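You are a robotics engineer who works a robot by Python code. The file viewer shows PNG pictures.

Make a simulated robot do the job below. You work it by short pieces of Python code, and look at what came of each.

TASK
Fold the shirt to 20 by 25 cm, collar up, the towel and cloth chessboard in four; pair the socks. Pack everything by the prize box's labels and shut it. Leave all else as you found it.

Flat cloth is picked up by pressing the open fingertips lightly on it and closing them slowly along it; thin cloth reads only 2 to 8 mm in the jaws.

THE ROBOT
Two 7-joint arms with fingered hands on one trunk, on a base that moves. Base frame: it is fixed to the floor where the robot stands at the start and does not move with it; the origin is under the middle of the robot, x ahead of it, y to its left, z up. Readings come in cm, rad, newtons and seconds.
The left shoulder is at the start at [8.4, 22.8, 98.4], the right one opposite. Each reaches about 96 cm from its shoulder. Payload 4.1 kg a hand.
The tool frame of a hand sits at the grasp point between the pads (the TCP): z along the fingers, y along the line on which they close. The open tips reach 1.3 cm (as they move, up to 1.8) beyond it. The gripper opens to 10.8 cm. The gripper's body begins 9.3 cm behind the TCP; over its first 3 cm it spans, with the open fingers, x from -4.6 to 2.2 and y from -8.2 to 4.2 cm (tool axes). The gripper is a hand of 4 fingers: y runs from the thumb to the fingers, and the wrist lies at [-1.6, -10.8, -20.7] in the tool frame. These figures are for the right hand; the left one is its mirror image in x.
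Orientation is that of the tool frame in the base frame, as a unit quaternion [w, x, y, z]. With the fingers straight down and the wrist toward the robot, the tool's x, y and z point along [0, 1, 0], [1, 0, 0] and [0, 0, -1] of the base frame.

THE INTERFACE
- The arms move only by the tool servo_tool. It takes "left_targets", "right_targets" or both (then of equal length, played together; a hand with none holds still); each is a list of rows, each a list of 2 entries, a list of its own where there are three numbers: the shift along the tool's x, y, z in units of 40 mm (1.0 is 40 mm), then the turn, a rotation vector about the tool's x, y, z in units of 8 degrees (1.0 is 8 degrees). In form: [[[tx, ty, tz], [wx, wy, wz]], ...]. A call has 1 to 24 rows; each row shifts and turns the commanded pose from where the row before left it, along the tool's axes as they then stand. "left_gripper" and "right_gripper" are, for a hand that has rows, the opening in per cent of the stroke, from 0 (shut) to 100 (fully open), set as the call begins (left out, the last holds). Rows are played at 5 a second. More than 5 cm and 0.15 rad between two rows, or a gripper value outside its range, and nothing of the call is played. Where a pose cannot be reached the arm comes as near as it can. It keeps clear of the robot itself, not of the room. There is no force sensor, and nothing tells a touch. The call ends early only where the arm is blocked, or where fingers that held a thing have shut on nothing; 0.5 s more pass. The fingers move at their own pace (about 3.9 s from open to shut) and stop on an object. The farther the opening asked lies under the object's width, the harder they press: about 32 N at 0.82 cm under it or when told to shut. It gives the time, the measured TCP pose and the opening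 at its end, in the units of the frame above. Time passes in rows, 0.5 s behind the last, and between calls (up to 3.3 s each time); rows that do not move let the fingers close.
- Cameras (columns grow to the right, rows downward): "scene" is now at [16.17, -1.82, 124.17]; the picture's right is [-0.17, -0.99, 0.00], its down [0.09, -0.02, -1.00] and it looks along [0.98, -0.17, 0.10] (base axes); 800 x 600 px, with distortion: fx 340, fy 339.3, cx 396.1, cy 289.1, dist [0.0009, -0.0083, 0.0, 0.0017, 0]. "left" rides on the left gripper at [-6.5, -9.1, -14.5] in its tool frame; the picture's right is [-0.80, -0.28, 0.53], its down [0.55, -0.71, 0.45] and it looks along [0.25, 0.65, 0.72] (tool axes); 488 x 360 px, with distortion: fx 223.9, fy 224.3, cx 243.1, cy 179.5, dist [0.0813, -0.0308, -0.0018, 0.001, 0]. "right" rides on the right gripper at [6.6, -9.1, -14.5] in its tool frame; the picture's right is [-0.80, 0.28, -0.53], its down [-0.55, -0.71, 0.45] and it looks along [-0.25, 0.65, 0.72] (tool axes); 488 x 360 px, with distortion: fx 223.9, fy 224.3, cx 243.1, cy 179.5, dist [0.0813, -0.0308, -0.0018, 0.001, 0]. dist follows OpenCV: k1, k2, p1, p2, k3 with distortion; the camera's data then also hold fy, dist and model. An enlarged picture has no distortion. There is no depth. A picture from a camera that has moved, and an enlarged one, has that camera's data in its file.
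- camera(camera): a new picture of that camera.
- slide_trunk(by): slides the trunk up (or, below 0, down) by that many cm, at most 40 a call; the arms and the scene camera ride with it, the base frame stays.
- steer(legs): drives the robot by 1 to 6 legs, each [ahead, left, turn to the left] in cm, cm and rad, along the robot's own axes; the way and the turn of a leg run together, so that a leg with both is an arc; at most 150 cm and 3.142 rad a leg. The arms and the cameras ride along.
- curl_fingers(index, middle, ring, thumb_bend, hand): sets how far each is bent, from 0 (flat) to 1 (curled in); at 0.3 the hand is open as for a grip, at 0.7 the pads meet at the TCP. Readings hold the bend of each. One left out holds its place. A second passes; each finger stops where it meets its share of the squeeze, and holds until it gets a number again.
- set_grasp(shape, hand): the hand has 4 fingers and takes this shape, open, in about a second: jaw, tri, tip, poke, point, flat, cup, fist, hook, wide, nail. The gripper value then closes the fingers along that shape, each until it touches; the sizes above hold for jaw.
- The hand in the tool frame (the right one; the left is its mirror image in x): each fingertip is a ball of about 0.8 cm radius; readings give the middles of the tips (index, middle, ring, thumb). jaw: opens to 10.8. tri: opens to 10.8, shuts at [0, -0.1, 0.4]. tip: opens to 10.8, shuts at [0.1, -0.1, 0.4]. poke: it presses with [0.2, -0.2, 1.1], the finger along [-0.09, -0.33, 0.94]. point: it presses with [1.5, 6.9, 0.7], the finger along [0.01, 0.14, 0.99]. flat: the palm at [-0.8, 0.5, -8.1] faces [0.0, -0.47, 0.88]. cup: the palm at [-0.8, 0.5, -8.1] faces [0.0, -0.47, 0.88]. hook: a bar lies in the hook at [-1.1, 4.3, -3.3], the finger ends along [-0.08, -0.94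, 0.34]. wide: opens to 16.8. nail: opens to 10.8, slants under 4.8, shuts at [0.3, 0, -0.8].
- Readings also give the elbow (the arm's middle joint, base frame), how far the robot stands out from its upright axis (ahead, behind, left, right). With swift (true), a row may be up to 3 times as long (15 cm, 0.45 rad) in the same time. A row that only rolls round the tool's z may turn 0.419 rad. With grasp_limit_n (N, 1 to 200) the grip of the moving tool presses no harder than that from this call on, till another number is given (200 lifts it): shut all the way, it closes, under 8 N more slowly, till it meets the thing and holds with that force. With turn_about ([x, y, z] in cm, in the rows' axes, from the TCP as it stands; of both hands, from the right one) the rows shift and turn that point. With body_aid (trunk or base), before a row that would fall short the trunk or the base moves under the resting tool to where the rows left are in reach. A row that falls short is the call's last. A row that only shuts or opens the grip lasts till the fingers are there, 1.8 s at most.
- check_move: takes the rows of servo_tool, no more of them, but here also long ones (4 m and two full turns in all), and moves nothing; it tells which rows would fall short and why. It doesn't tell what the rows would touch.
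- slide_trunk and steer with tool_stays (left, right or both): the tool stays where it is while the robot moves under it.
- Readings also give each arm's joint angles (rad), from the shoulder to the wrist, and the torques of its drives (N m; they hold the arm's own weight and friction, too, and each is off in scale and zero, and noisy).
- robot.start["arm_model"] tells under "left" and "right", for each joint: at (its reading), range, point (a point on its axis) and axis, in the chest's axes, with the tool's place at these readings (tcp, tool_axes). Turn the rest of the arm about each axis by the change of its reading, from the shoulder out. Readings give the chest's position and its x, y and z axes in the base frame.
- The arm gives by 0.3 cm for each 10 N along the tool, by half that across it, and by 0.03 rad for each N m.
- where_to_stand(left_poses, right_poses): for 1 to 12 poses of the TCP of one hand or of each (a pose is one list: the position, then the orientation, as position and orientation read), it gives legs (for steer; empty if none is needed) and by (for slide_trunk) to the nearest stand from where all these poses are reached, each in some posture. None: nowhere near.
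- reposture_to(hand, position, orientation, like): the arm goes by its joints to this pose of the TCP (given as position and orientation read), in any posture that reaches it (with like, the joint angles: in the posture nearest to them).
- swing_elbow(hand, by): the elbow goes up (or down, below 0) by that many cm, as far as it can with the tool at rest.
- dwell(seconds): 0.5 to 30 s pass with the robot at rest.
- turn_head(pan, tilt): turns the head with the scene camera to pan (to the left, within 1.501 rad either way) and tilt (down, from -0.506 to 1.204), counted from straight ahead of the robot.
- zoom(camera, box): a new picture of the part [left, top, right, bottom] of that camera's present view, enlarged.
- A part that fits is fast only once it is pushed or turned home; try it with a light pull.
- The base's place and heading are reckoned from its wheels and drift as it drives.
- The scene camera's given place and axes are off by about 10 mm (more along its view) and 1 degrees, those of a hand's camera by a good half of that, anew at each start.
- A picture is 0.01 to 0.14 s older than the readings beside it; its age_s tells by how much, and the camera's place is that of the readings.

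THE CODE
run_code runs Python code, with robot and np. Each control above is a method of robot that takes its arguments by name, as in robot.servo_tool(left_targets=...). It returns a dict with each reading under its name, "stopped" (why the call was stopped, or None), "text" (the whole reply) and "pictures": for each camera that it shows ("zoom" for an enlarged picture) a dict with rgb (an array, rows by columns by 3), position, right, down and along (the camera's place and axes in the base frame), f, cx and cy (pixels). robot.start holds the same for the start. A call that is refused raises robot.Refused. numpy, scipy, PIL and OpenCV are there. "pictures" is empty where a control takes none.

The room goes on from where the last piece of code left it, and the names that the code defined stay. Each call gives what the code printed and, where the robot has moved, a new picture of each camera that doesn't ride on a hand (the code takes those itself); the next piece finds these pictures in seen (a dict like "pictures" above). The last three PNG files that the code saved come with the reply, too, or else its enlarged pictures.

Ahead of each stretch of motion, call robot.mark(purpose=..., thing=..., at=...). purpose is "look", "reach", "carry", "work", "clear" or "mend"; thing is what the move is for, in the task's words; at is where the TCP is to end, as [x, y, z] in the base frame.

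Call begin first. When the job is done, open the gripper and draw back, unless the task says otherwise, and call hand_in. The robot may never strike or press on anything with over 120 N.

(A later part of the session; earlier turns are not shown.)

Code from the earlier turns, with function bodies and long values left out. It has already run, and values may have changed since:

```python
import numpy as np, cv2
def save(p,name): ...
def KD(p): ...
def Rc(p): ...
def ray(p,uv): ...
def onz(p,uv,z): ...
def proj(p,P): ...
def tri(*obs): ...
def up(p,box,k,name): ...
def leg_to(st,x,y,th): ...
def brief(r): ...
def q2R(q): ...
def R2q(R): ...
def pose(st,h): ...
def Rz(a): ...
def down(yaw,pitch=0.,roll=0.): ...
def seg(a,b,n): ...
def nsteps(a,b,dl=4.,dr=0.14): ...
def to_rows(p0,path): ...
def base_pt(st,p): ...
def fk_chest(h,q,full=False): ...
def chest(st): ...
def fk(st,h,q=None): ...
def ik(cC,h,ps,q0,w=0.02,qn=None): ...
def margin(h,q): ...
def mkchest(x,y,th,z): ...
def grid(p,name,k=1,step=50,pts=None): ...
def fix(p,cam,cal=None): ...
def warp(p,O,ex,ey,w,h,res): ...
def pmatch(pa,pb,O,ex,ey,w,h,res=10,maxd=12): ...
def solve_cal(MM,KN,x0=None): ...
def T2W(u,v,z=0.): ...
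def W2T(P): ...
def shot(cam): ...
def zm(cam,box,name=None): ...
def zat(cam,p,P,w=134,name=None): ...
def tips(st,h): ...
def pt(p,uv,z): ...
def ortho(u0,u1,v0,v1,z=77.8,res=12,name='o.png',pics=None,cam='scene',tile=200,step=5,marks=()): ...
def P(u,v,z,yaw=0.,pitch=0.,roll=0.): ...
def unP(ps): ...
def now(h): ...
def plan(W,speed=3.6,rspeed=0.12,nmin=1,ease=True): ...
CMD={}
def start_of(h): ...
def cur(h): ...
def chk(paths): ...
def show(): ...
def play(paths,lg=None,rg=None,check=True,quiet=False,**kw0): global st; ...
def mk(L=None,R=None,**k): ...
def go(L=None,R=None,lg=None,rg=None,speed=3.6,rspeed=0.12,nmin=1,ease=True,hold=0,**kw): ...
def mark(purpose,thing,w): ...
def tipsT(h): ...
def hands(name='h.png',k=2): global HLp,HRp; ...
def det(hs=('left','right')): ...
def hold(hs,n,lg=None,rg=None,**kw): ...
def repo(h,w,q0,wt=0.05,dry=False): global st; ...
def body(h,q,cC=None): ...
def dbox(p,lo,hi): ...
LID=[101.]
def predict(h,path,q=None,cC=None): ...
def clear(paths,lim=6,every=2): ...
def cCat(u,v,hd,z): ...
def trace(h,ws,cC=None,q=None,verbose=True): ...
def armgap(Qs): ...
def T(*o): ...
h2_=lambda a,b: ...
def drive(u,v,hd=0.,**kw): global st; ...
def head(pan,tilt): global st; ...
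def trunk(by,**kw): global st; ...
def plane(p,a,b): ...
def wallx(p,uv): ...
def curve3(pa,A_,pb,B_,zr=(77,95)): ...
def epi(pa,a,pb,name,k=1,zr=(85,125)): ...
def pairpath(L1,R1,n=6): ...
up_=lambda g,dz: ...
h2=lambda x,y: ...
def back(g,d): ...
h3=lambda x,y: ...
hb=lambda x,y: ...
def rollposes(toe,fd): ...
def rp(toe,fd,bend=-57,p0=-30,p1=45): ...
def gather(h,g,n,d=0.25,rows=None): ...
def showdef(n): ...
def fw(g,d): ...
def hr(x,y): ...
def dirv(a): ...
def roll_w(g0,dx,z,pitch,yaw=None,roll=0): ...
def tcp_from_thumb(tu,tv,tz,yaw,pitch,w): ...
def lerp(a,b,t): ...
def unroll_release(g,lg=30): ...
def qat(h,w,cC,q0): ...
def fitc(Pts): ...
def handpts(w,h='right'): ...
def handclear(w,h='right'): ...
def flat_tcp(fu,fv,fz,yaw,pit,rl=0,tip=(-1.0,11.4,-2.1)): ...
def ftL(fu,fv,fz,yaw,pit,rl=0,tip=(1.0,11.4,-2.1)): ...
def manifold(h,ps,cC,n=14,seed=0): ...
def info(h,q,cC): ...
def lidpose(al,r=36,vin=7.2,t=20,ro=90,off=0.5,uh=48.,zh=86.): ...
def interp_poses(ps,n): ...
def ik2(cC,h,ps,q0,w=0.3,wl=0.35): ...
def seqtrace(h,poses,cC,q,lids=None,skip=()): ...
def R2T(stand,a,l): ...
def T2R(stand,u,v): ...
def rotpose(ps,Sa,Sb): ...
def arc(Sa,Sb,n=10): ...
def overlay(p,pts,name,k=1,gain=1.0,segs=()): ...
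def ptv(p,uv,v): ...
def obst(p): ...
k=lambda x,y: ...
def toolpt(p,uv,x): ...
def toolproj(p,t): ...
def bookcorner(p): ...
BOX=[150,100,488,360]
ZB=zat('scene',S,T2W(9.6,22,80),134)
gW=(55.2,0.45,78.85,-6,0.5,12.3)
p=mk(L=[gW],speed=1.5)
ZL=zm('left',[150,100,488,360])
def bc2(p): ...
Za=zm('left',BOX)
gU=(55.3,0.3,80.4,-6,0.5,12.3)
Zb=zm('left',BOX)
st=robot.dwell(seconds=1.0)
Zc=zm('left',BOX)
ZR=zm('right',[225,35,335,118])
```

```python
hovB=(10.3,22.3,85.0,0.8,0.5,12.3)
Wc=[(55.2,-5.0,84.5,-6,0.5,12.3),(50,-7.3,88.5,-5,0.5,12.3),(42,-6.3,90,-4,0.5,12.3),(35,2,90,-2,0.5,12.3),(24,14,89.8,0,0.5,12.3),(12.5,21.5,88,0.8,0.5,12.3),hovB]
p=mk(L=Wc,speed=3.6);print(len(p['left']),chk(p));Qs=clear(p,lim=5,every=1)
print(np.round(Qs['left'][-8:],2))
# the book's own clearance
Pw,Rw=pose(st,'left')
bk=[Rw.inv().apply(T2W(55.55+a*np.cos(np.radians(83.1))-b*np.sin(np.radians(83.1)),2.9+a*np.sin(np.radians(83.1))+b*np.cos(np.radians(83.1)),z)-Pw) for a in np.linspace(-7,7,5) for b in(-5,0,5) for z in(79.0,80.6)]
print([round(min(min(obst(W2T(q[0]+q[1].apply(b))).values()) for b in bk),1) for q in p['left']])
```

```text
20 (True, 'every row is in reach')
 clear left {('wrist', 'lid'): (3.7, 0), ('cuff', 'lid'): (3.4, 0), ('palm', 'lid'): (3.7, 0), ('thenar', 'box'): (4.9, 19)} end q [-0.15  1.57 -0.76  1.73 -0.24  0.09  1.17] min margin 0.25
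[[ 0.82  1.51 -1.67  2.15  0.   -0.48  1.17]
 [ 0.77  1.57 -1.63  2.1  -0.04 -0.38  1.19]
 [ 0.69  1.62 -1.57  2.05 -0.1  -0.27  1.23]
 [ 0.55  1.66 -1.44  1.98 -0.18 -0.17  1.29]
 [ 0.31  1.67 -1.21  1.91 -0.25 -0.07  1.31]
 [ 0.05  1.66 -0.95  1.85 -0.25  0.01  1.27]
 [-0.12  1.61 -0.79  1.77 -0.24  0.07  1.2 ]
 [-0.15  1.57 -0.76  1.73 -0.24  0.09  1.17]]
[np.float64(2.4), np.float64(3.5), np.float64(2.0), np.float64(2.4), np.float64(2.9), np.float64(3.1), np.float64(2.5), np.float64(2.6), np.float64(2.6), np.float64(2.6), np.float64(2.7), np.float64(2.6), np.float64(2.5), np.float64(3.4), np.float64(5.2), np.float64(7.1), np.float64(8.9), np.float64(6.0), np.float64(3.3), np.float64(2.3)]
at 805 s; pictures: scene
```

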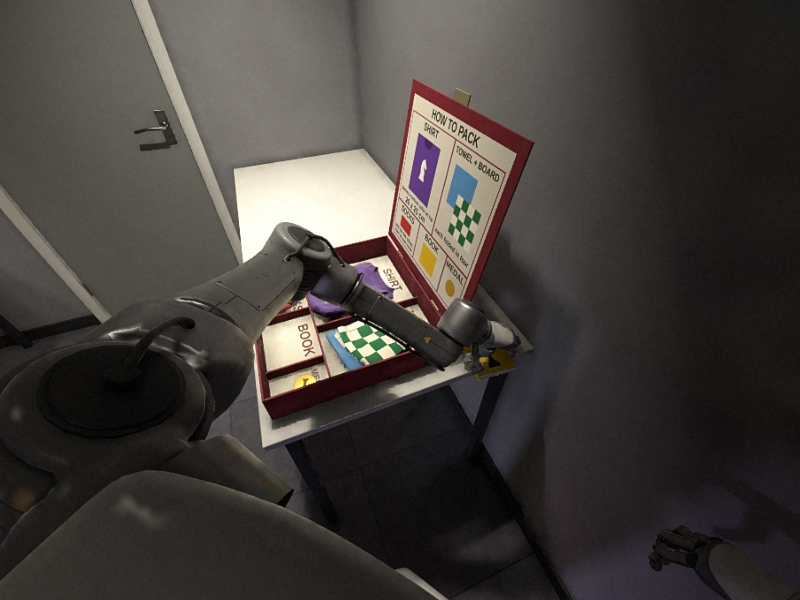

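```python
mark('carry','book',(9.7,22.3,80))
play(p)
print(st['left_fingertips'],st['left_width'],tipsT('left'))
Zd=zm('left',BOX);print(bc2(Zd))
HLp=shot('left');overlay(HLp,[(2.7,16.05,81.25),(16.65,16.05,81.25),(2.7,33.65,81.25),(16.65,33.65,81.25)],'z2.png',k=3,gain=1.5)
S=shot('scene');ZB=zat('scene',S,T2W(9.6,22,82),134);overlay(ZB,[(2.7,16.05,81.25),(16.65,16.05,81.25),(2.7,33.65,81.25),(16.65,33.65,81.25)],'z1.png',gain=1.3)
```

```text
t 809.9 stopped None base [  8.36 -48.05] 0.639 chest 129.61
  left [10.33 22.31 84.92  0.59  0.41 12.15] err [ 0.03  0.01 -0.08] w 9.7 elbow [-23.   6. 127.] q [-0.16  1.57 -0.74  1.72 -0.32  0.1   1.24]
  right [ 55.09 -47.3   87.07  91.45   4.95  -0.17] err [0. 0. 0.] w 4.62 elbow [ 54. -91. 121.] q [ 0.14  1.42 -1.03  2.37  0.48 -0.41  0.38]
[[-0.93, 5.55, 0.58], [1.03, 5.49, 0.38], [2.62, 5.54, 0.03], [0.71, -5.59, 0.17]] 9.7 [[15.89 21.58 84.2 ]
 [15.81 23.45 84.8 ]
 [15.84 24.93 85.48]
 [ 4.73 22.98 84.86]]
[408.6 170.1 307.3   0.3   1.9 358.1]
at 810 s; pictures: scene, z2.png, z1.png
```

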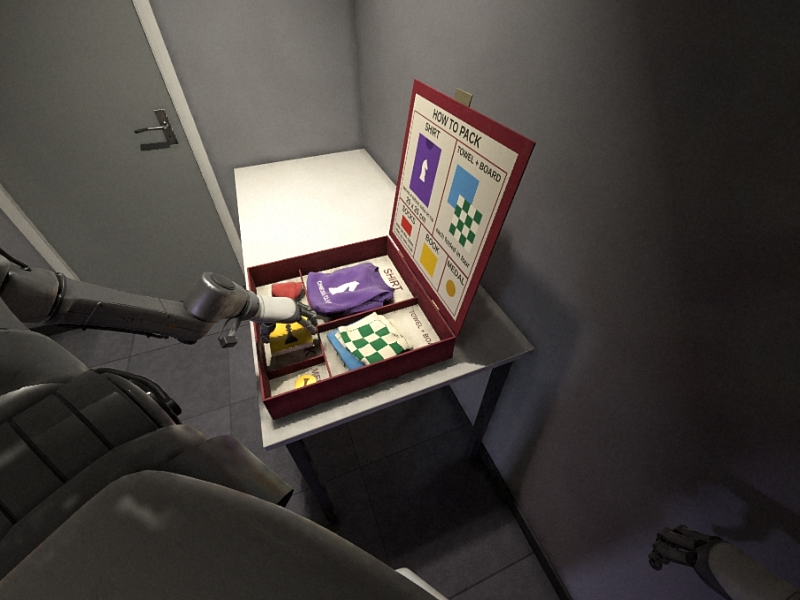

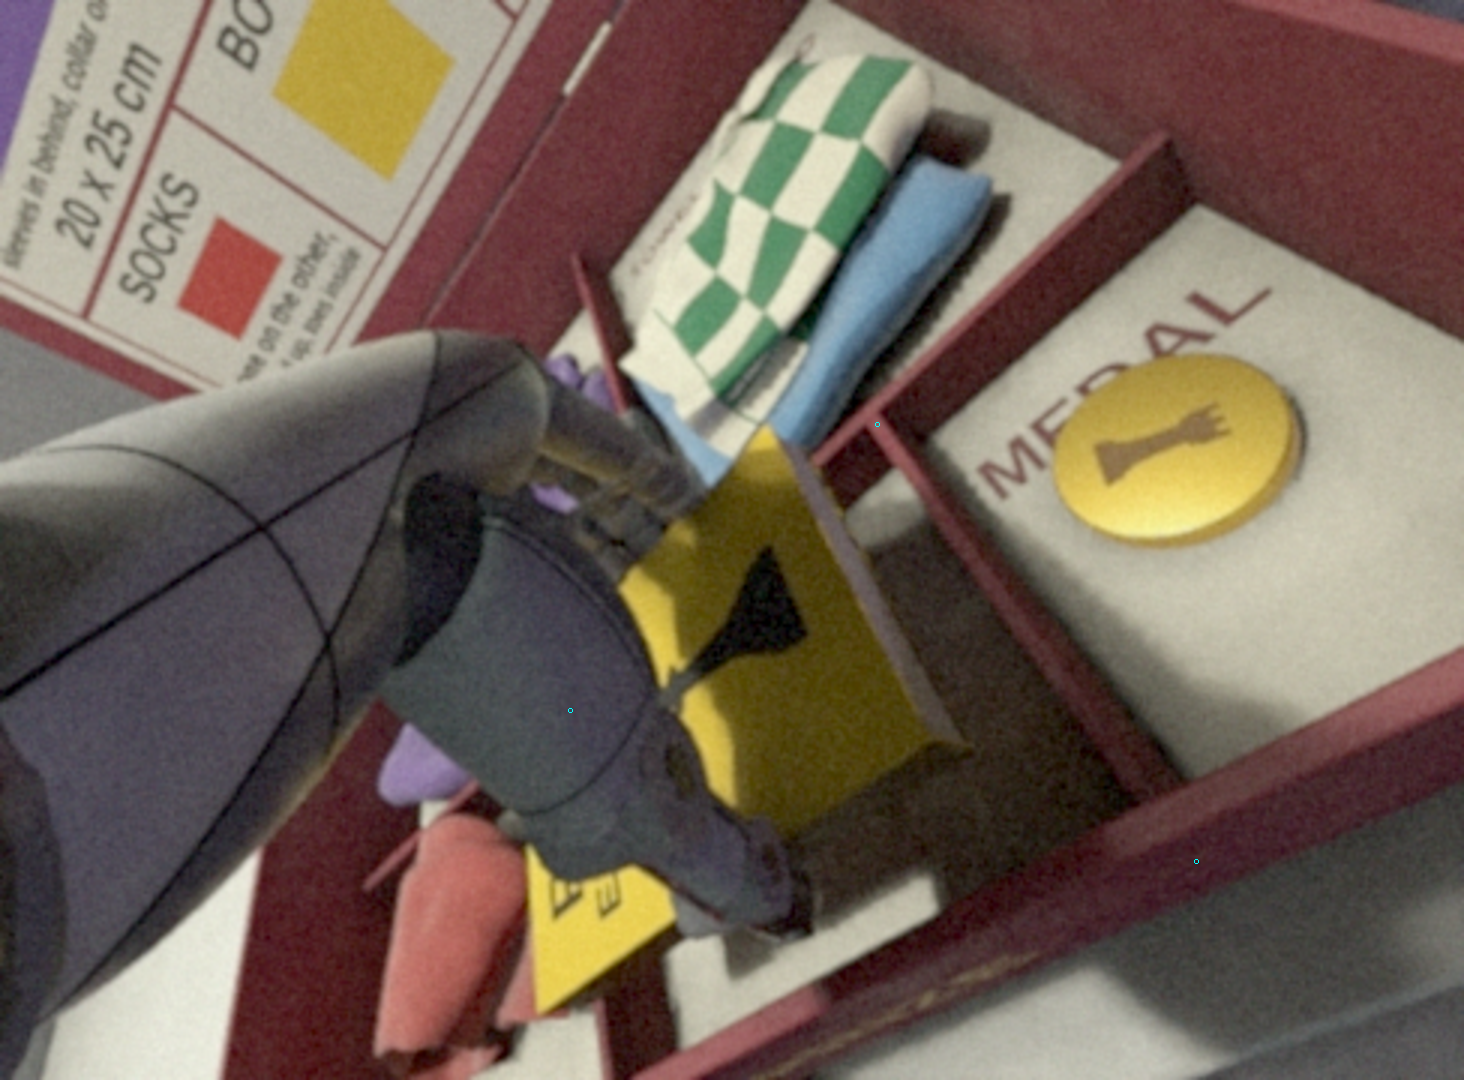

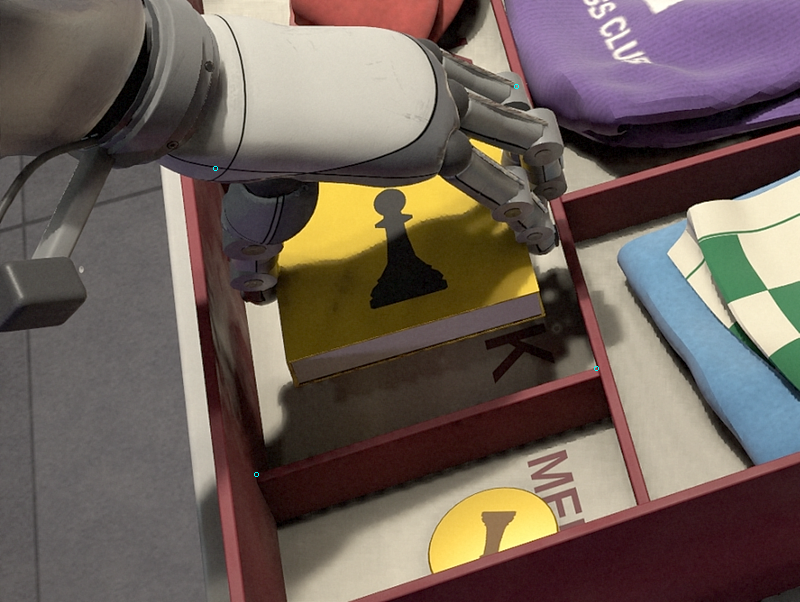

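```python
k3=lambda x,y:((x+.5)/3-.5,(y+.5)/3-.5)
print('book near-left top',T((HLp,k3(935,738)),(ZB,(289,362))),'near-right top',T((HLp,k3(769,426)),(ZB,(539,290))))
print('book near-left bottom',T((HLp,k3(972,749)),(ZB,(295,387))))
print('junction inner',T((HLp,k3(863,426)),(ZB,(598,370))))
print('far-left top',pt(HLp,k3(539,1016),85.15))
print('rim inner (L cam)',pt(HLp,k3(640,1075),86),pt(HLp,k3(1460,648),86),'scene',pt(ZB,(199,232),86),pt(ZB,(244,598),86))
print('thumb outer (scene)',pt(ZB,(230,275),86.9),pt(ZB,(243,298),84.8),'middle PIP outer',pt(ZB,(562,150),88.8),'DIP',pt(ZB,(566,188),86.6),'index',pt(ZB,(556,237),85))
```

```text
book near-left top (array([ 5.37, 17.53, 85.84]), array([0.13, 0.13])) near-right top (array([15.28, 17.57, 85.62]), array([0.1, 0.1]))
book near-left bottom (array([ 5.28, 17.48, 84.41]), array([0.21, 0.21]))
junction inner (array([16.79, 16.23, 81.28]), array([0.25, 0.25]))
far-left top [ 5.48 31.84 85.15]
rim inner (L cam) [ 3.04 27.12 86.  ] [ 3.02 11.22 86.  ] scene [ 2.6  25.46 86.  ] [ 2.63  7.33 86.  ]
thumb outer (scene) [ 3.75 21.8  86.9 ] [ 3.75 22.28 84.8 ] middle PIP outer [17.63 21.68 88.8 ] DIP [17.41 21.57 86.6 ] index [16.48 20.49 85.  ]
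at 810 s; pictures: none, as the robot has not moved
```

```python
gP=(9.55,22.6,80.0,0.8,0.5,12.3)
p=mk(L=[(9.65,22.55,83.2,0.8,0.5,12.3),gP],speed=1.3);print(len(p['left']),chk(p))
play(p)
print(st['left_fingertips'],st['left_width'],tipsT('left'))
HLp=shot('left');overlay(HLp,[],'z2.png',k=2,gain=1.5)
S=shot('scene');ZB=zat('scene',S,T2W(9.6,22,82),134);overlay(ZB,[],'z1.png',gain=1.3)
```

```text
5 (True, 'every row is in reach')
t 811.4 stopped None base [  8.36 -48.05] 0.639 chest 129.61
  left [ 9.51 22.63 79.9   0.57  0.57 12.16] err [-0.04  0.03 -0.1 ] w 9.74 elbow [-23.   5. 122.] q [-0.14  1.44 -0.76  1.6  -0.33  0.13  1.16]
  right [ 55.06 -47.28  87.08  91.45   4.95  -0.17] err [0. 0. 0.] w 4.62 elbow [ 54. -91. 121.] q [ 0.14  1.42 -1.03  2.37  0.48 -0.41  0.38]
[[-0.93, 5.55, 0.58], [1.03, 5.49, 0.38], [2.7, 5.56, -0.05], [0.74, -5.71, 0.15]] 9.74 [[15.07 21.89 79.19]
 [14.99 23.77 79.8 ]
 [15.03 25.31 80.57]
 [ 3.79 23.32 79.85]]
at 811 s; pictures: scene, z2.png, z1.png
```

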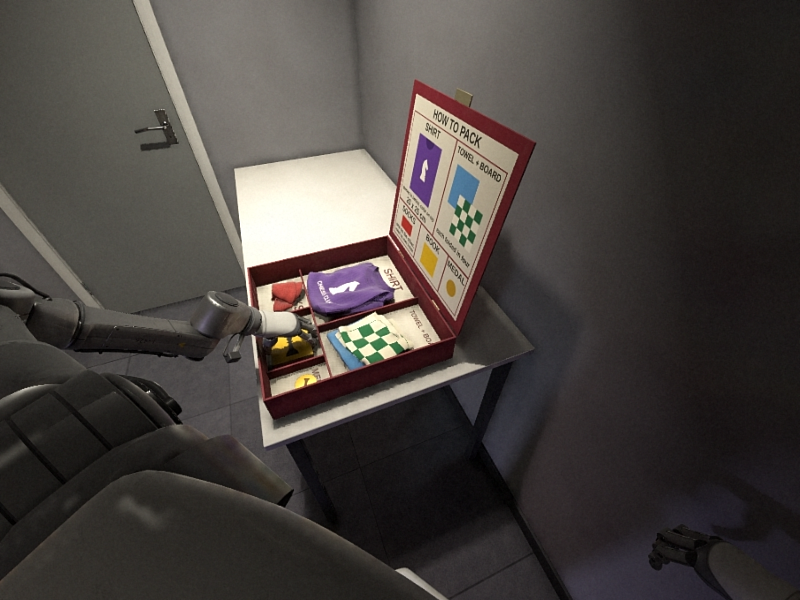

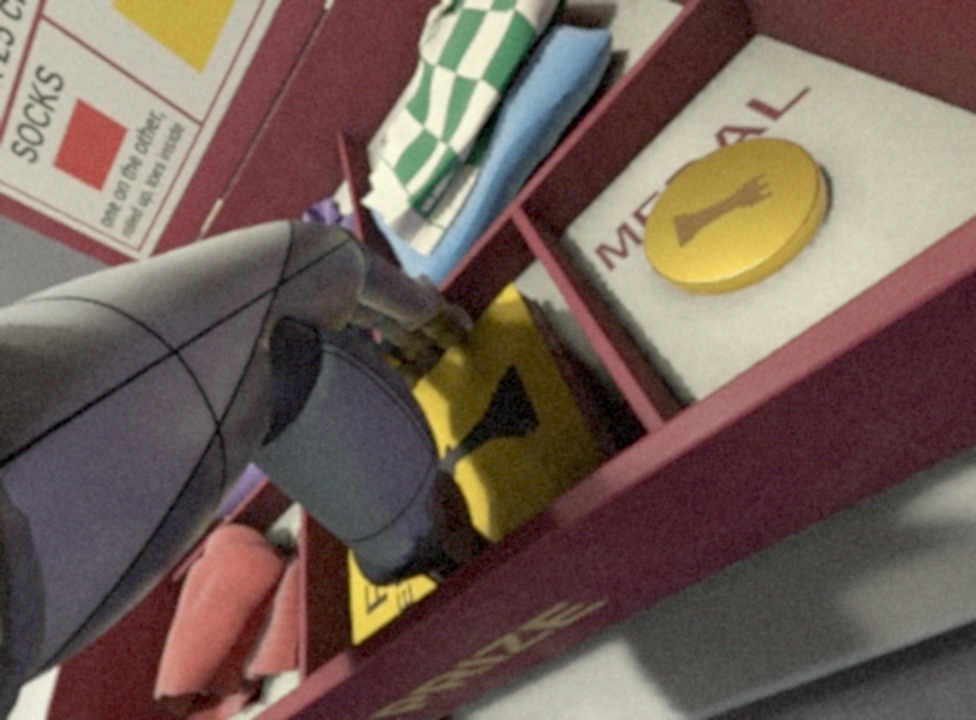

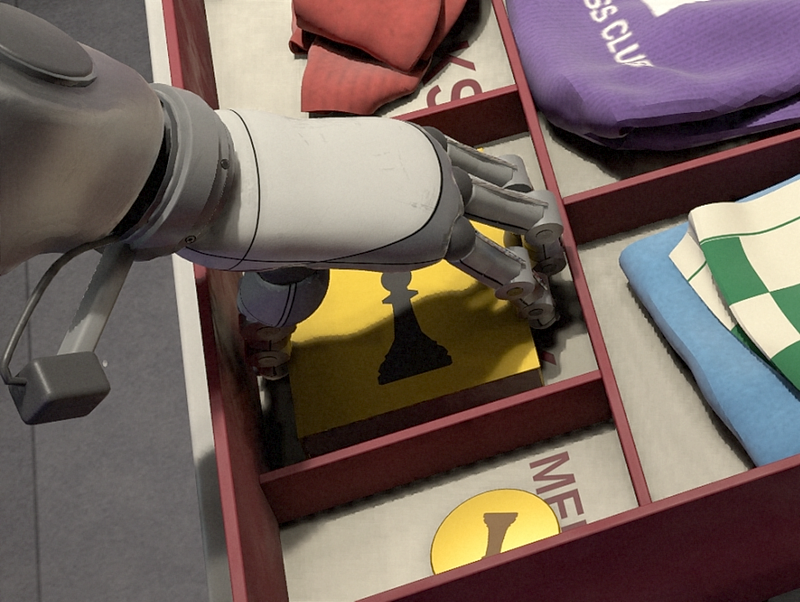

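```python
mark('clear','book',(10.5,22.0,90))
gP2=(9.55,22.6,79.85,0.8,0.5,12.3)
go(L=[gP2],lg=63,hold=3,quiet=True)
print(st['left_width'],st['left_fingertips'],np.round(pose(st,'left')[0]-CMD['left'][0],2))
if st['left_width']>10.15:
    go(L=[(9.6,22.5,83,0.8,0.5,12.3),(10.5,22,90,0.8,0.5,12.3)],speed=2.4)
HLp=shot('left');overlay(HLp,[],'z2.png',k=2,gain=1.3)
S=shot('scene');ZB=zat('scene',S,T2W(22,28,80),260);overlay(ZB,[],'z1.png',gain=1.2)
```

```text
10.27 [[-0.88, 6.05, 0.38], [1.04, 5.5, 0.48], [2.69, 5.88, 0.03], [0.68, -5.84, 0.21]] [0.   0.01 0.  ]
t 814.5 stopped None base [  8.36 -48.05] 0.639 chest 129.61
  left [10.62 22.05 89.92  0.61  0.24 12.3 ] err [ 0.12  0.05 -0.08] w 10.16 elbow [-23.   6. 132.] q [-0.25  1.69 -0.64  1.82 -0.25  0.09  1.25]
  right [ 55.09 -47.29  87.08  91.45   4.95  -0.17] err [0. 0. 0.] w 4.62 elbow [ 54. -91. 121.] q [ 0.14  1.42 -1.03  2.37  0.48 -0.41  0.38]
at 814 s; pictures: scene, z2.png, z1.png
```

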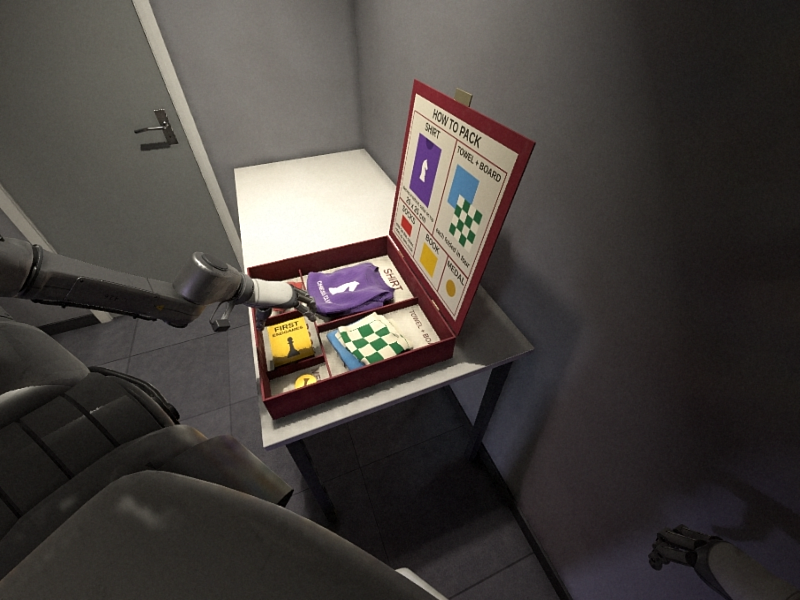

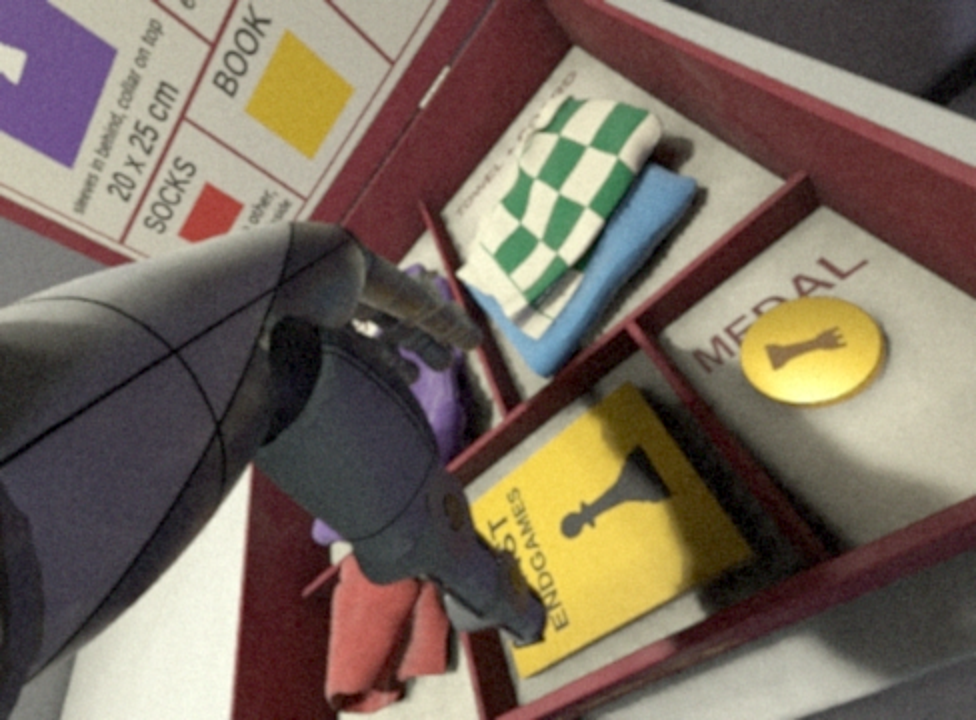

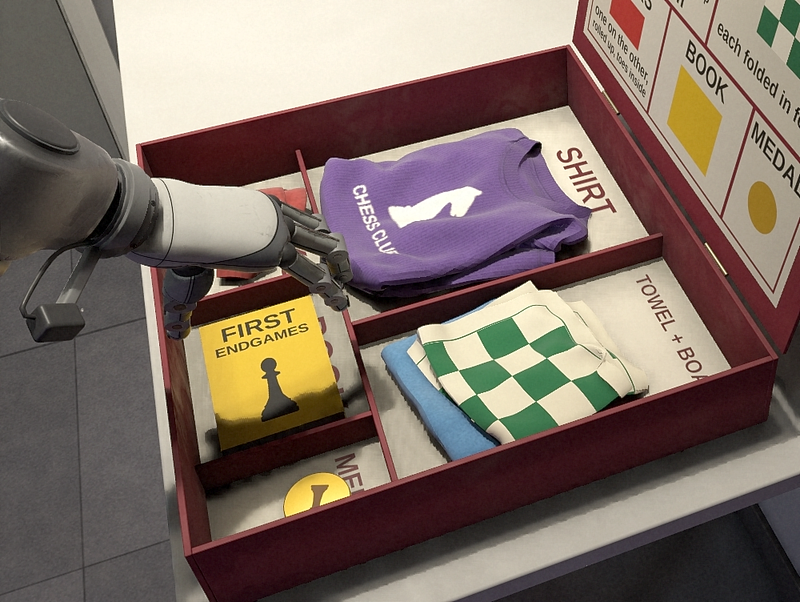

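```python
ortho(0,50,3,55,z=80.5,res=18,name='o.png',cam='scene')
S=shot('scene');Z3=zm('scene',[400,70,560,190]);overlay(Z3,[],'z3.png',gain=1.3)
Z4=zm('scene',[400,240,534,340]);overlay(Z4,[],'z2.png',gain=1.3)
```

```text
at 814 s; pictures: o.png, z3.png, z2.png
```

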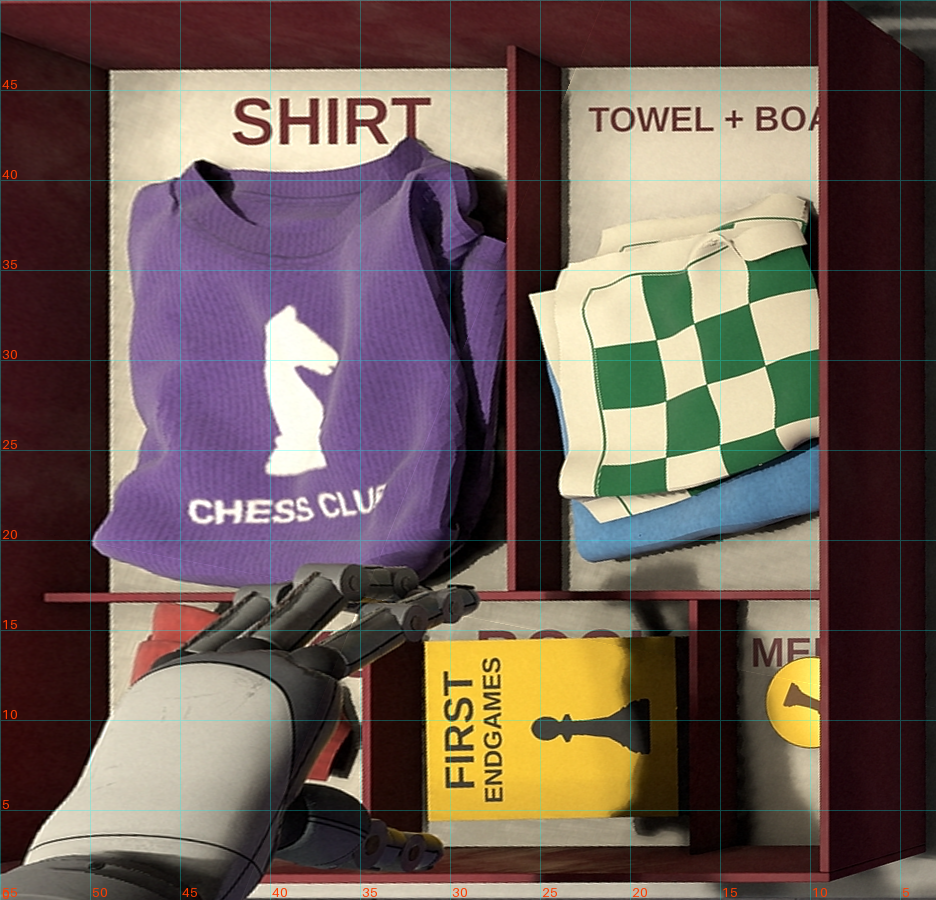

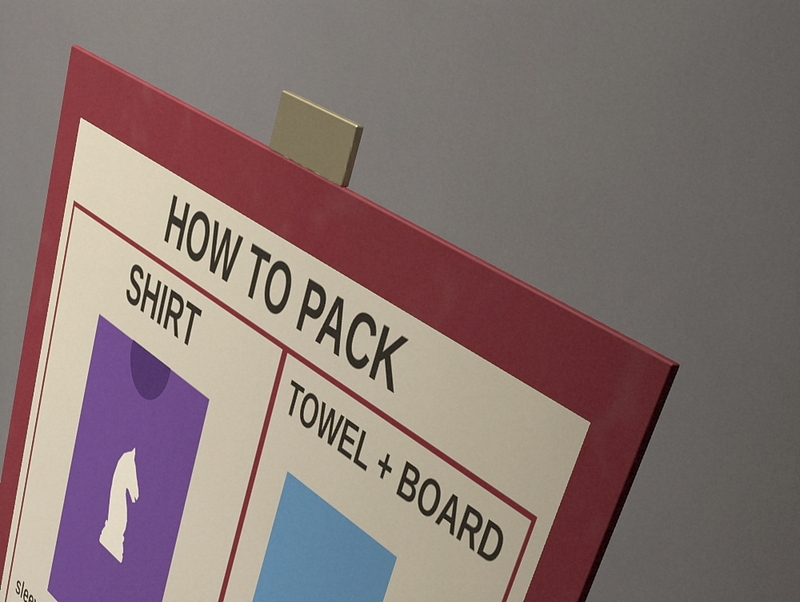

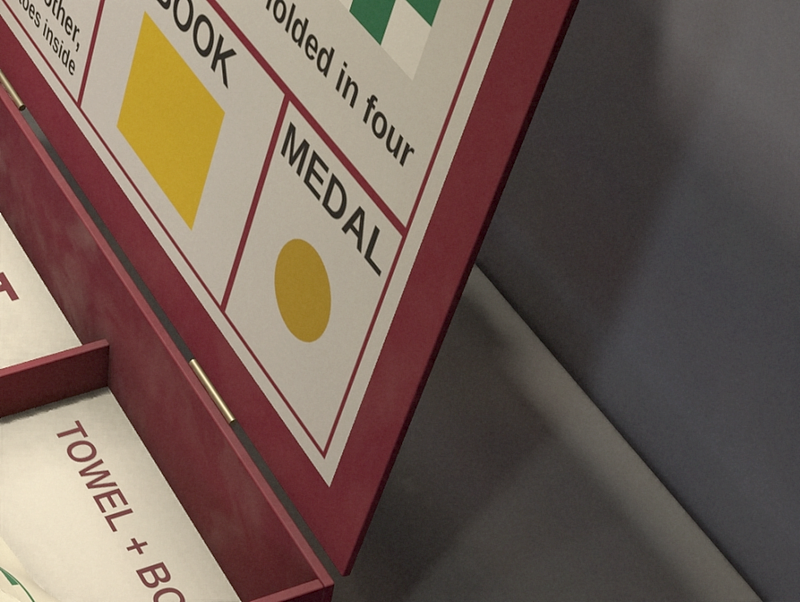

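```python
print('box corner rim',pt(Z4,(334,584),86))
vE=pt(Z4,(334,584),86)[1]
print('lid bottom right front',ptv(Z4,(342,574),vE),'back',ptv(Z4,(350,574),vE))
print('lid top right front',ptv(Z3,(670,366),vE),'back',ptv(Z3,(679,364),vE),'top left',ptv(Z3,(72,47),vE+47.1))
def ptu(p,uv,u):
    d=ray(p,uv)[0];o=np.array(p['position']);a=W2T(o);b=W2T(o+d)-a;return a+b*(u-a[0])/b[0]
print('hinge',pt(Z4,(232,421),86.2),pt(Z4,(193,362),86.2))
print('tab',ptu(Z3,(356,126),56.5),ptu(Z3,(283,92),56.5),ptu(Z3,(342,186),56.0))
print(st['left_joint angles'],st['right_joint angles'])
```

```text
box corner rim [47.9   5.39 86.  ]
lid bottom right front [48.2   5.39 86.51] back [48.6   5.39 86.32]
lid top right front [ 56.05   5.39 131.33] back [ 56.39   5.39 131.34] top left [ 56.03  52.49 131.05]
hinge [48.02 14.9  86.2 ] [48.03 18.81 86.2 ]
tab [ 56.5   26.06 133.41] [ 56.5   31.93 133.34] [ 56.    25.73 131.4 ]
[-0.248, 1.691, -0.639, 1.824, -0.251, 0.094, 1.253] [0.141, 1.417, -1.028, 2.367, 0.478, -0.412, 0.375]
at 814 s; pictures: none, as the robot has not moved
```

```python
LID[0]=99.9
def lp(al,r,v,t,ro,off=0.2): return lidpose(al,r=r,vin=v,t=t,ro=ro,off=off,uh=48.05,zh=86.2)
cC=chest(st);qL=np.array(st['left_joint angles']);P0=pose(st,'left')
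res=[]
for v_ in (11,18,28.5):
  for t0_,ro0 in [(-20,20),(-20,40),(0,30),(-30,50),(-10,55)]:
    pre=lp(99.9,50,v_-2,t0_,ro0);mid=(T2W(32,v_,120),pre[1])
    Qa,ea,ma,ba=seqtrace('left',interp_poses([P0,mid,pre,lp(99.9,43.5,v_,t0_,ro0)],4),cC,qL)
    if ea>0.3: print(v_,t0_,ro0,'unreachable',ea,ma);continue
    for t1,ro1 in [(25,20),(25,40),(35,30),(25,55)]:
        als=np.linspace(99.9,3,9);f=np.linspace(0,1,9)
        Q3,e3,m3,b3=seqtrace('left',[lp(a,43.5,v_,t0_+(t1-t0_)*k_,ro0+(ro1-ro0)*k_) for a,k_ in zip(als,f)],cC,Qa[-1],als)
        res.append((min(m3,ma)-e3,v_,t0_,ro0,t1,ro1,'reach m',ma,'arc e',e3,'m',m3,np.round(Q3[0],2),np.round(Q3[-1],2)))
for r_ in sorted(res,key=lambda r:-r[0])[:14]: print(*r_[1:])
```

```text
11 -20 20 unreachable 5.64 0.0
11 -20 40 unreachable 4.36 0.0
11 -30 50 unreachable 0.9 0.0
11 -10 55 unreachable 2.07 0.0
28.5 -20 20 25 20 reach m 0.5 arc e 0.02 m 0.4 [ 1.46  1.05 -1.02  0.89 -1.43  1.01  2.41] [ 0.28  1.39 -1.68  1.33  1.39  1.59  0.08]
28.5 -30 50 25 40 reach m 0.57 arc e 0.01 m 0.39 [ 1.5   1.24 -1.32  1.26 -1.46  0.49  2.26] [-0.13  0.22  0.91  1.24 -0.98  1.02  1.16]
28.5 -30 50 35 30 reach m 0.57 arc e 0.01 m 0.38 [ 1.5   1.24 -1.32  1.26 -1.46  0.49  2.26] [-0.16  0.35  0.88  1.21 -1.16  1.11  1.37]
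28.5 0 30 25 20 reach m 0.32 arc e 0.0 m 0.41 [ 1.46  0.81 -0.59  0.82 -2.18  1.43  2.46] [ 0.03  0.4   1.13  0.89 -1.25  1.53  1.24]
28.5 0 30 25 40 reach m 0.32 arc e 0.0 m 0.42 [ 1.46  0.81 -0.59  0.82 -2.18  1.43  2.46] [ 0.07  0.14  1.3   1.22 -1.35  1.26  1.26]
28.5 0 30 35 30 reach m 0.32 arc e 0.0 m 0.39 [ 1.46  0.81 -0.59  0.82 -2.18  1.43  2.46] [ 0.01  0.26  1.21  1.2  -1.47  1.34  1.42]
28.5 0 30 25 55 reach m 0.32 arc e 0.0 m 0.42 [ 1.46  0.81 -0.59  0.82 -2.18  1.43  2.46] [-0.03  0.01  1.09  1.4  -1.14  0.86  1.13]
18 0 30 25 20 reach m 0.16 arc e 0.01 m 0.18 [ 1.36  0.76 -0.46  1.21 -2.32  1.66  2.7 ] [-0.12  0.14  1.13  1.28 -1.23  1.52  1.34]
18 0 30 25 40 reach m 0.16 arc e 0.01 m 0.21 [ 1.36  0.76 -0.46  1.21 -2.32  1.66  2.7 ] [-0.32  0.02  0.85  1.53 -0.96  0.99  1.16]
18 0 30 35 30 reach m 0.16 arc e 0.01 m 0.17 [ 1.36  0.76 -0.46  1.21 -2.32  1.66  2.7 ] [-0.21  0.07  1.07  1.52 -1.35  1.25  1.46]
18 0 30 25 55 reach m 0.16 arc e 0.01 m 0.15 [ 1.36  0.76 -0.46  1.21 -2.32  1.66  2.7 ] [-0.43 -0.04  0.62  1.7  -0.64  0.59  0.81]
18 -20 40 25 20 reach m 0.14 arc e 0.0 m 0.09 [ 1.21  1.01 -0.76  1.83  0.87 -1.24 -0.03] [-0.52  0.55  0.27  1.4  -0.28  1.    0.85]
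18 -20 40 25 40 reach m 0.14 arc e 0.0 m 0.07 [ 1.21  1.01 -0.76  1.83  0.87 -1.24 -0.03] [-0.5   0.2   0.49  1.59 -0.52  0.75  0.88]
18 -20 40 35 30 reach m 0.14 arc e 0.01 m 0.06 [ 1.21  1.01 -0.76  1.83  0.87 -1.24 -0.03] [-0.59  0.45  0.34  1.61 -0.49  0.68  1.  ]
at 814 s; pictures: none, as the robot has not moved
```

```python
def lw(al,r,pit,v=28.6,off=0.25,roll=20,yaw=0):
    a=np.radians(al);return (48.05-r*np.cos(a)+off*np.sin(a),v,86.2+r*np.sin(a)+off*np.cos(a),yaw,pit,roll)
preL=lw(99.9,51.3,10,v=28.0)
Wr=[(20,24,104,0,4,15),(38,26.5,128,0,9,19),(49.5,27.5,137,0,10,20),preL]
pR=mk(L=Wr,speed=4.2);print(len(pR['left']),chk(pR));Qs=clear(pR,lim=6,every=1)
print(np.round(Qs['left'][::3],2))
als=np.linspace(99.9,6,13);Wa=[preL,lw(99.9,44.6,10)]+[lw(a,44.6,10+(99.9-a)/93.9*52) for a in als[1:]]
q=Qs['left'][-1]
pa=plan({'left':Wa},speed=3.0)['left'];Q=predict('left',pa,q=q)
for p_,q_ in list(zip(pa,Q))[::3]: print(np.round(W2T(p_[0])),*info('left',q_,chest(st))[:3])
```

```text
18 (True, 'every row is in reach')
 clear left {} end q [ 1.59  0.98 -0.95  0.78 -1.59  1.12  2.55] min margin 0.31
[[-0.19  1.73 -0.67  1.84 -0.24  0.09  1.29]
 [ 0.33  1.85 -0.97  1.83 -0.68  0.21  1.88]
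 [ 0.66  1.81 -0.92  1.75 -1.13  0.49  2.42]
 [ 0.96  1.67 -0.86  1.62 -1.33  0.79  2.63]
 [ 1.27  1.44 -0.87  1.39 -1.47  1.03  2.69]
 [ 1.52  1.16 -0.93  1.03 -1.56  1.14  2.63]]
[ 57.  28. 135.] [ 1.56  0.99 -0.95  0.82 -1.59  1.09  2.57] m0.44 [ 15.  12. 140.]
[ 52.  29. 131.] [ 1.39  1.15 -0.92  1.08 -1.57  0.99  2.64] m0.36 [  8.  14. 137.]
[ 44.  29. 131.] [ 1.18  1.42 -0.82  1.37 -1.44  0.84  2.66] m0.34 [ -3.  14. 136.]
[ 35.  29. 129.] [ 0.8   1.67 -0.67  1.57 -1.12  0.56  2.47] m0.53 [-14.  11. 137.]
[ 27.  29. 125.] [-0.15  1.62  0.18  1.67 -0.88  0.45  2.15] m0.84 [-22.   7. 132.]
[ 19.  29. 120.] [-0.36  1.3   0.45  1.7  -0.9   0.56  1.94] m0.79 [-26.   2. 121.]
[ 13.  29. 114.] [-0.39  1.02  0.53  1.65 -0.84  0.71  1.68] m0.76 [-27.  -3. 112.]
[  8.  29. 107.] [-0.37  0.79  0.57  1.51 -0.76  0.89  1.42] m0.79 [-25.  -8. 105.]
[ 5. 29. 98.] [-0.3   0.65  0.57  1.28 -0.68  1.1   1.17] m0.85 [-22. -10. 101.]
[ 4. 29. 91.] [-0.21  0.59  0.54  0.98 -0.6   1.3   0.97] m0.70 [-18.  -9.  99.]
at 814 s; pictures: scene
```

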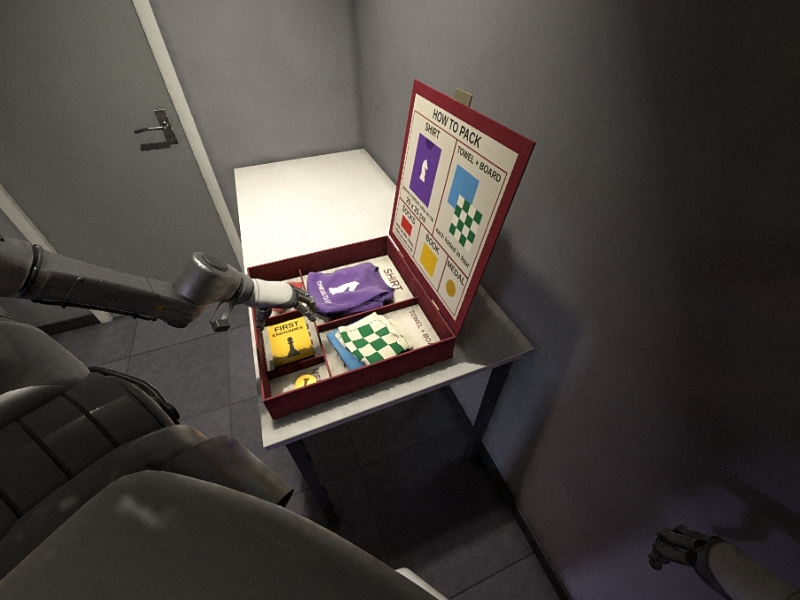

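```python
mark('reach','lid',lw(99.9,44.6,10))
play(pR,lg=33)
print(st['left_fingertips'],tipsT('left'))
HLp=shot('left');overlay(HLp,[(56.5,26.06,133.4),(56.5,31.93,133.35),(56.05,5.39,131.33),(56.03,52.49,131.05)],'z2.png',k=2,gain=1.5)
S=shot('scene');Z3=zat('scene',S,T2W(55,28,137),134);overlay(Z3,[],'z3.png',gain=1.3)
```

```text
t 818.6 stopped None base [  8.36 -48.05] 0.639 chest 129.64
  left [ 57.12  28.   136.75   0.11   9.89  19.96] err [ 0.   -0.    0.06] w 5.56 elbow [ 15.  11. 141.] q [ 1.59  1.   -0.96  0.81 -1.59  1.12  2.57]
  right [ 55.08 -47.38  87.09  91.45   4.95  -0.17] err [0. 0. 0.] w 4.62 elbow [ 54. -91. 122.] q [ 0.13  1.42 -1.02  2.37  0.47 -0.41  0.38]
[[-0.9, 3.55, 0.34], [1.0, 3.52, 0.47], [2.81, 3.55, 0.02], [0.22, -3.55, 0.28]] [[ 60.72  27.27 136.74]
 [ 60.6   29.1  137.26]
 [ 60.45  30.65 138.29]
 [ 53.65  28.29 135.95]]
at 819 s; pictures: scene, z2.png, z3.png
```

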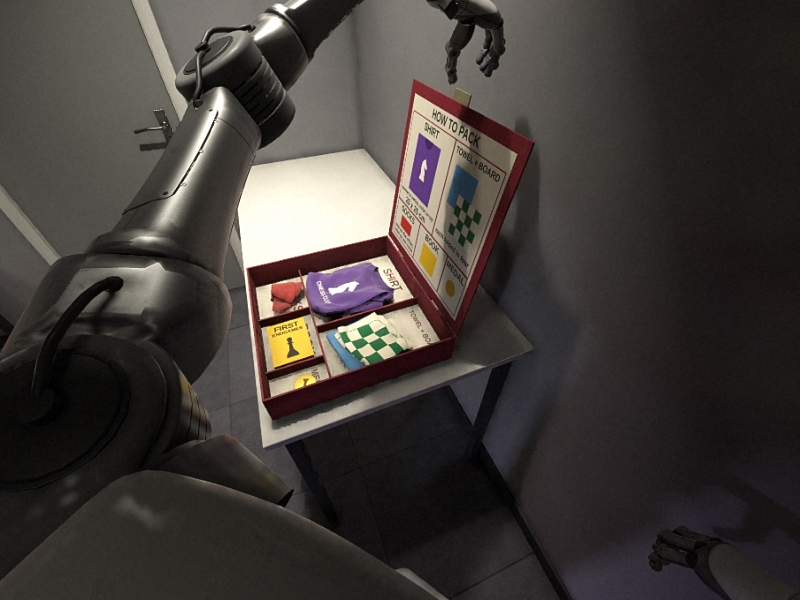

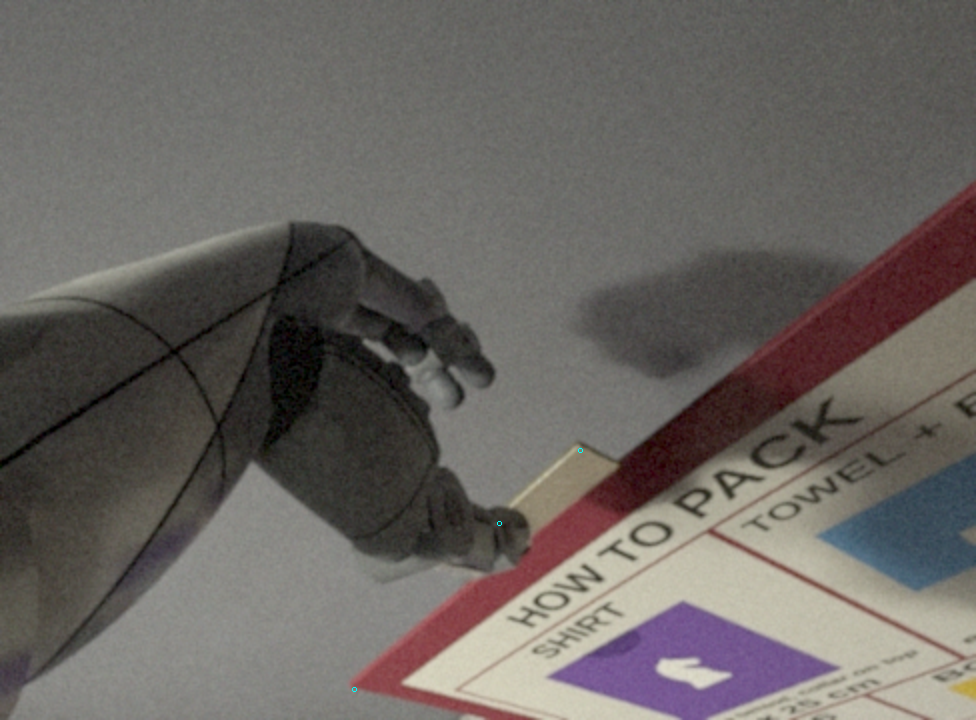

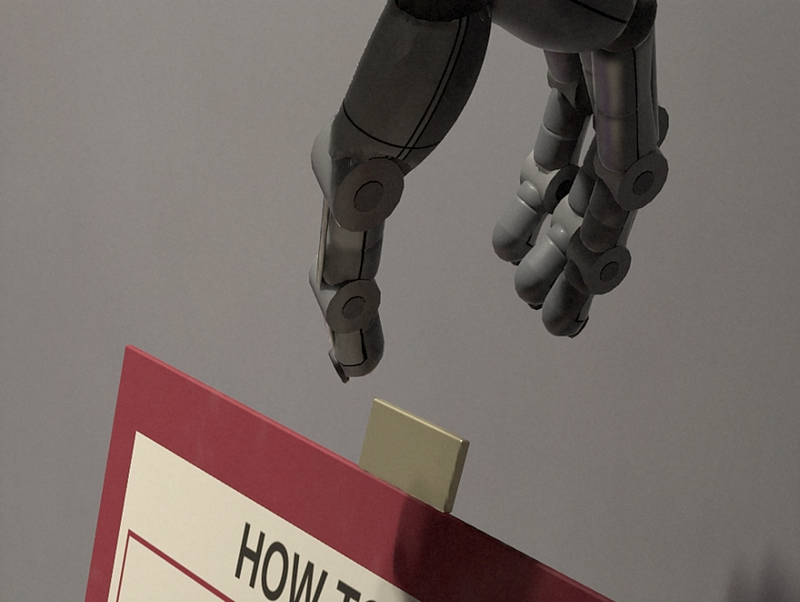

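```python
print('tab tip right',T((HLp,k(581,445)),(Z3,(462,441))),'tab root',T((HLp,k(619,465)),(Z3,(445,511))))
print('lid top-left',T((HLp,k(349,684)),(Z3,(126,347))))
ZB=zat('scene',S,T2W(22,28,80),240);overlay(ZB,[],'z1.png',gain=1.1)
```

```text
tab tip right (array([ 56.54,  25.91, 133.47]), array([0.09, 0.09])) tab root (array([ 56.2 ,  25.93, 131.37]), array([0.07, 0.07]))
lid top-left (array([ 56.94,  54.59, 130.58]), array([0., 0.]))
at 819 s; pictures: z1.png
```

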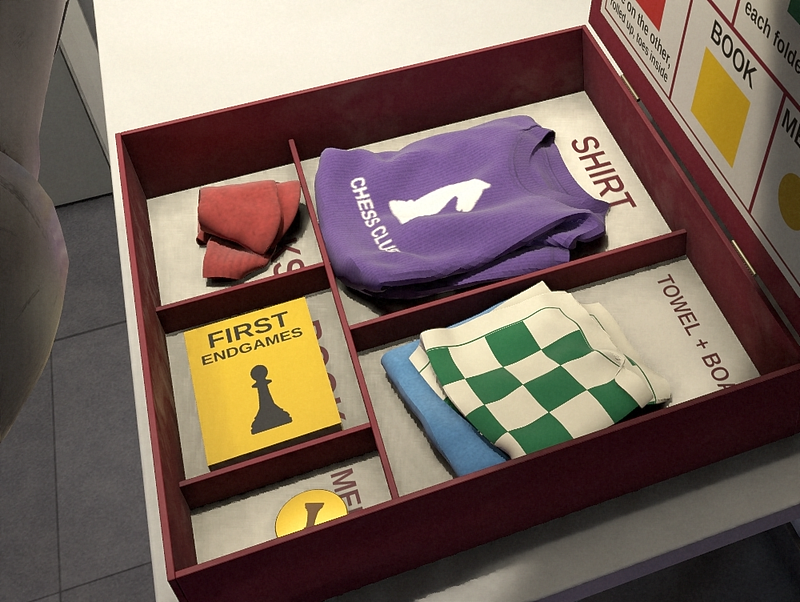

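```python
gT=lw(99.9,44.6,10,v=28.7)
go(L=[gT],lg=12,speed=2.0,hold=2)
print(st['left_fingertips'],st['left_width'],tipsT('left'))
HLp=shot('left');overlay(HLp,[],'z2.png',k=2,gain=1.5)
S=shot('scene');Z3=zat('scene',S,T2W(55,28,134),134);overlay(Z3,[],'z3.png',gain=1.3)
```

```text
t 821.1 stopped None base [  8.36 -48.05] 0.639 chest 129.64
  left [ 56.03  28.78 130.07   0.11   9.89  19.96] err [ 0.06  0.08 -0.02] w 2.04 elbow [ 12.  13. 137.] q [ 1.46  1.06 -0.95  0.95 -1.59  1.02  2.62]
  right [ 55.15 -47.36  87.05  91.45   4.95  -0.17] err [0. 0. 0.] w 4.62 elbow [ 54. -91. 122.] q [ 0.13  1.42 -1.02  2.37  0.47 -0.41  0.38]
[[-0.79, 1.75, 0.37], [0.98, 1.75, 0.41], [2.8, 1.8, 0.0], [0.13, -1.93, 0.26]] 2.04 [[ 57.86  28.16 129.76]
 [ 57.76  29.84 130.32]
 [ 57.63  31.41 131.32]
 [ 54.16  28.98 129.54]]
at 821 s; pictures: scene, z2.png, z3.png
```

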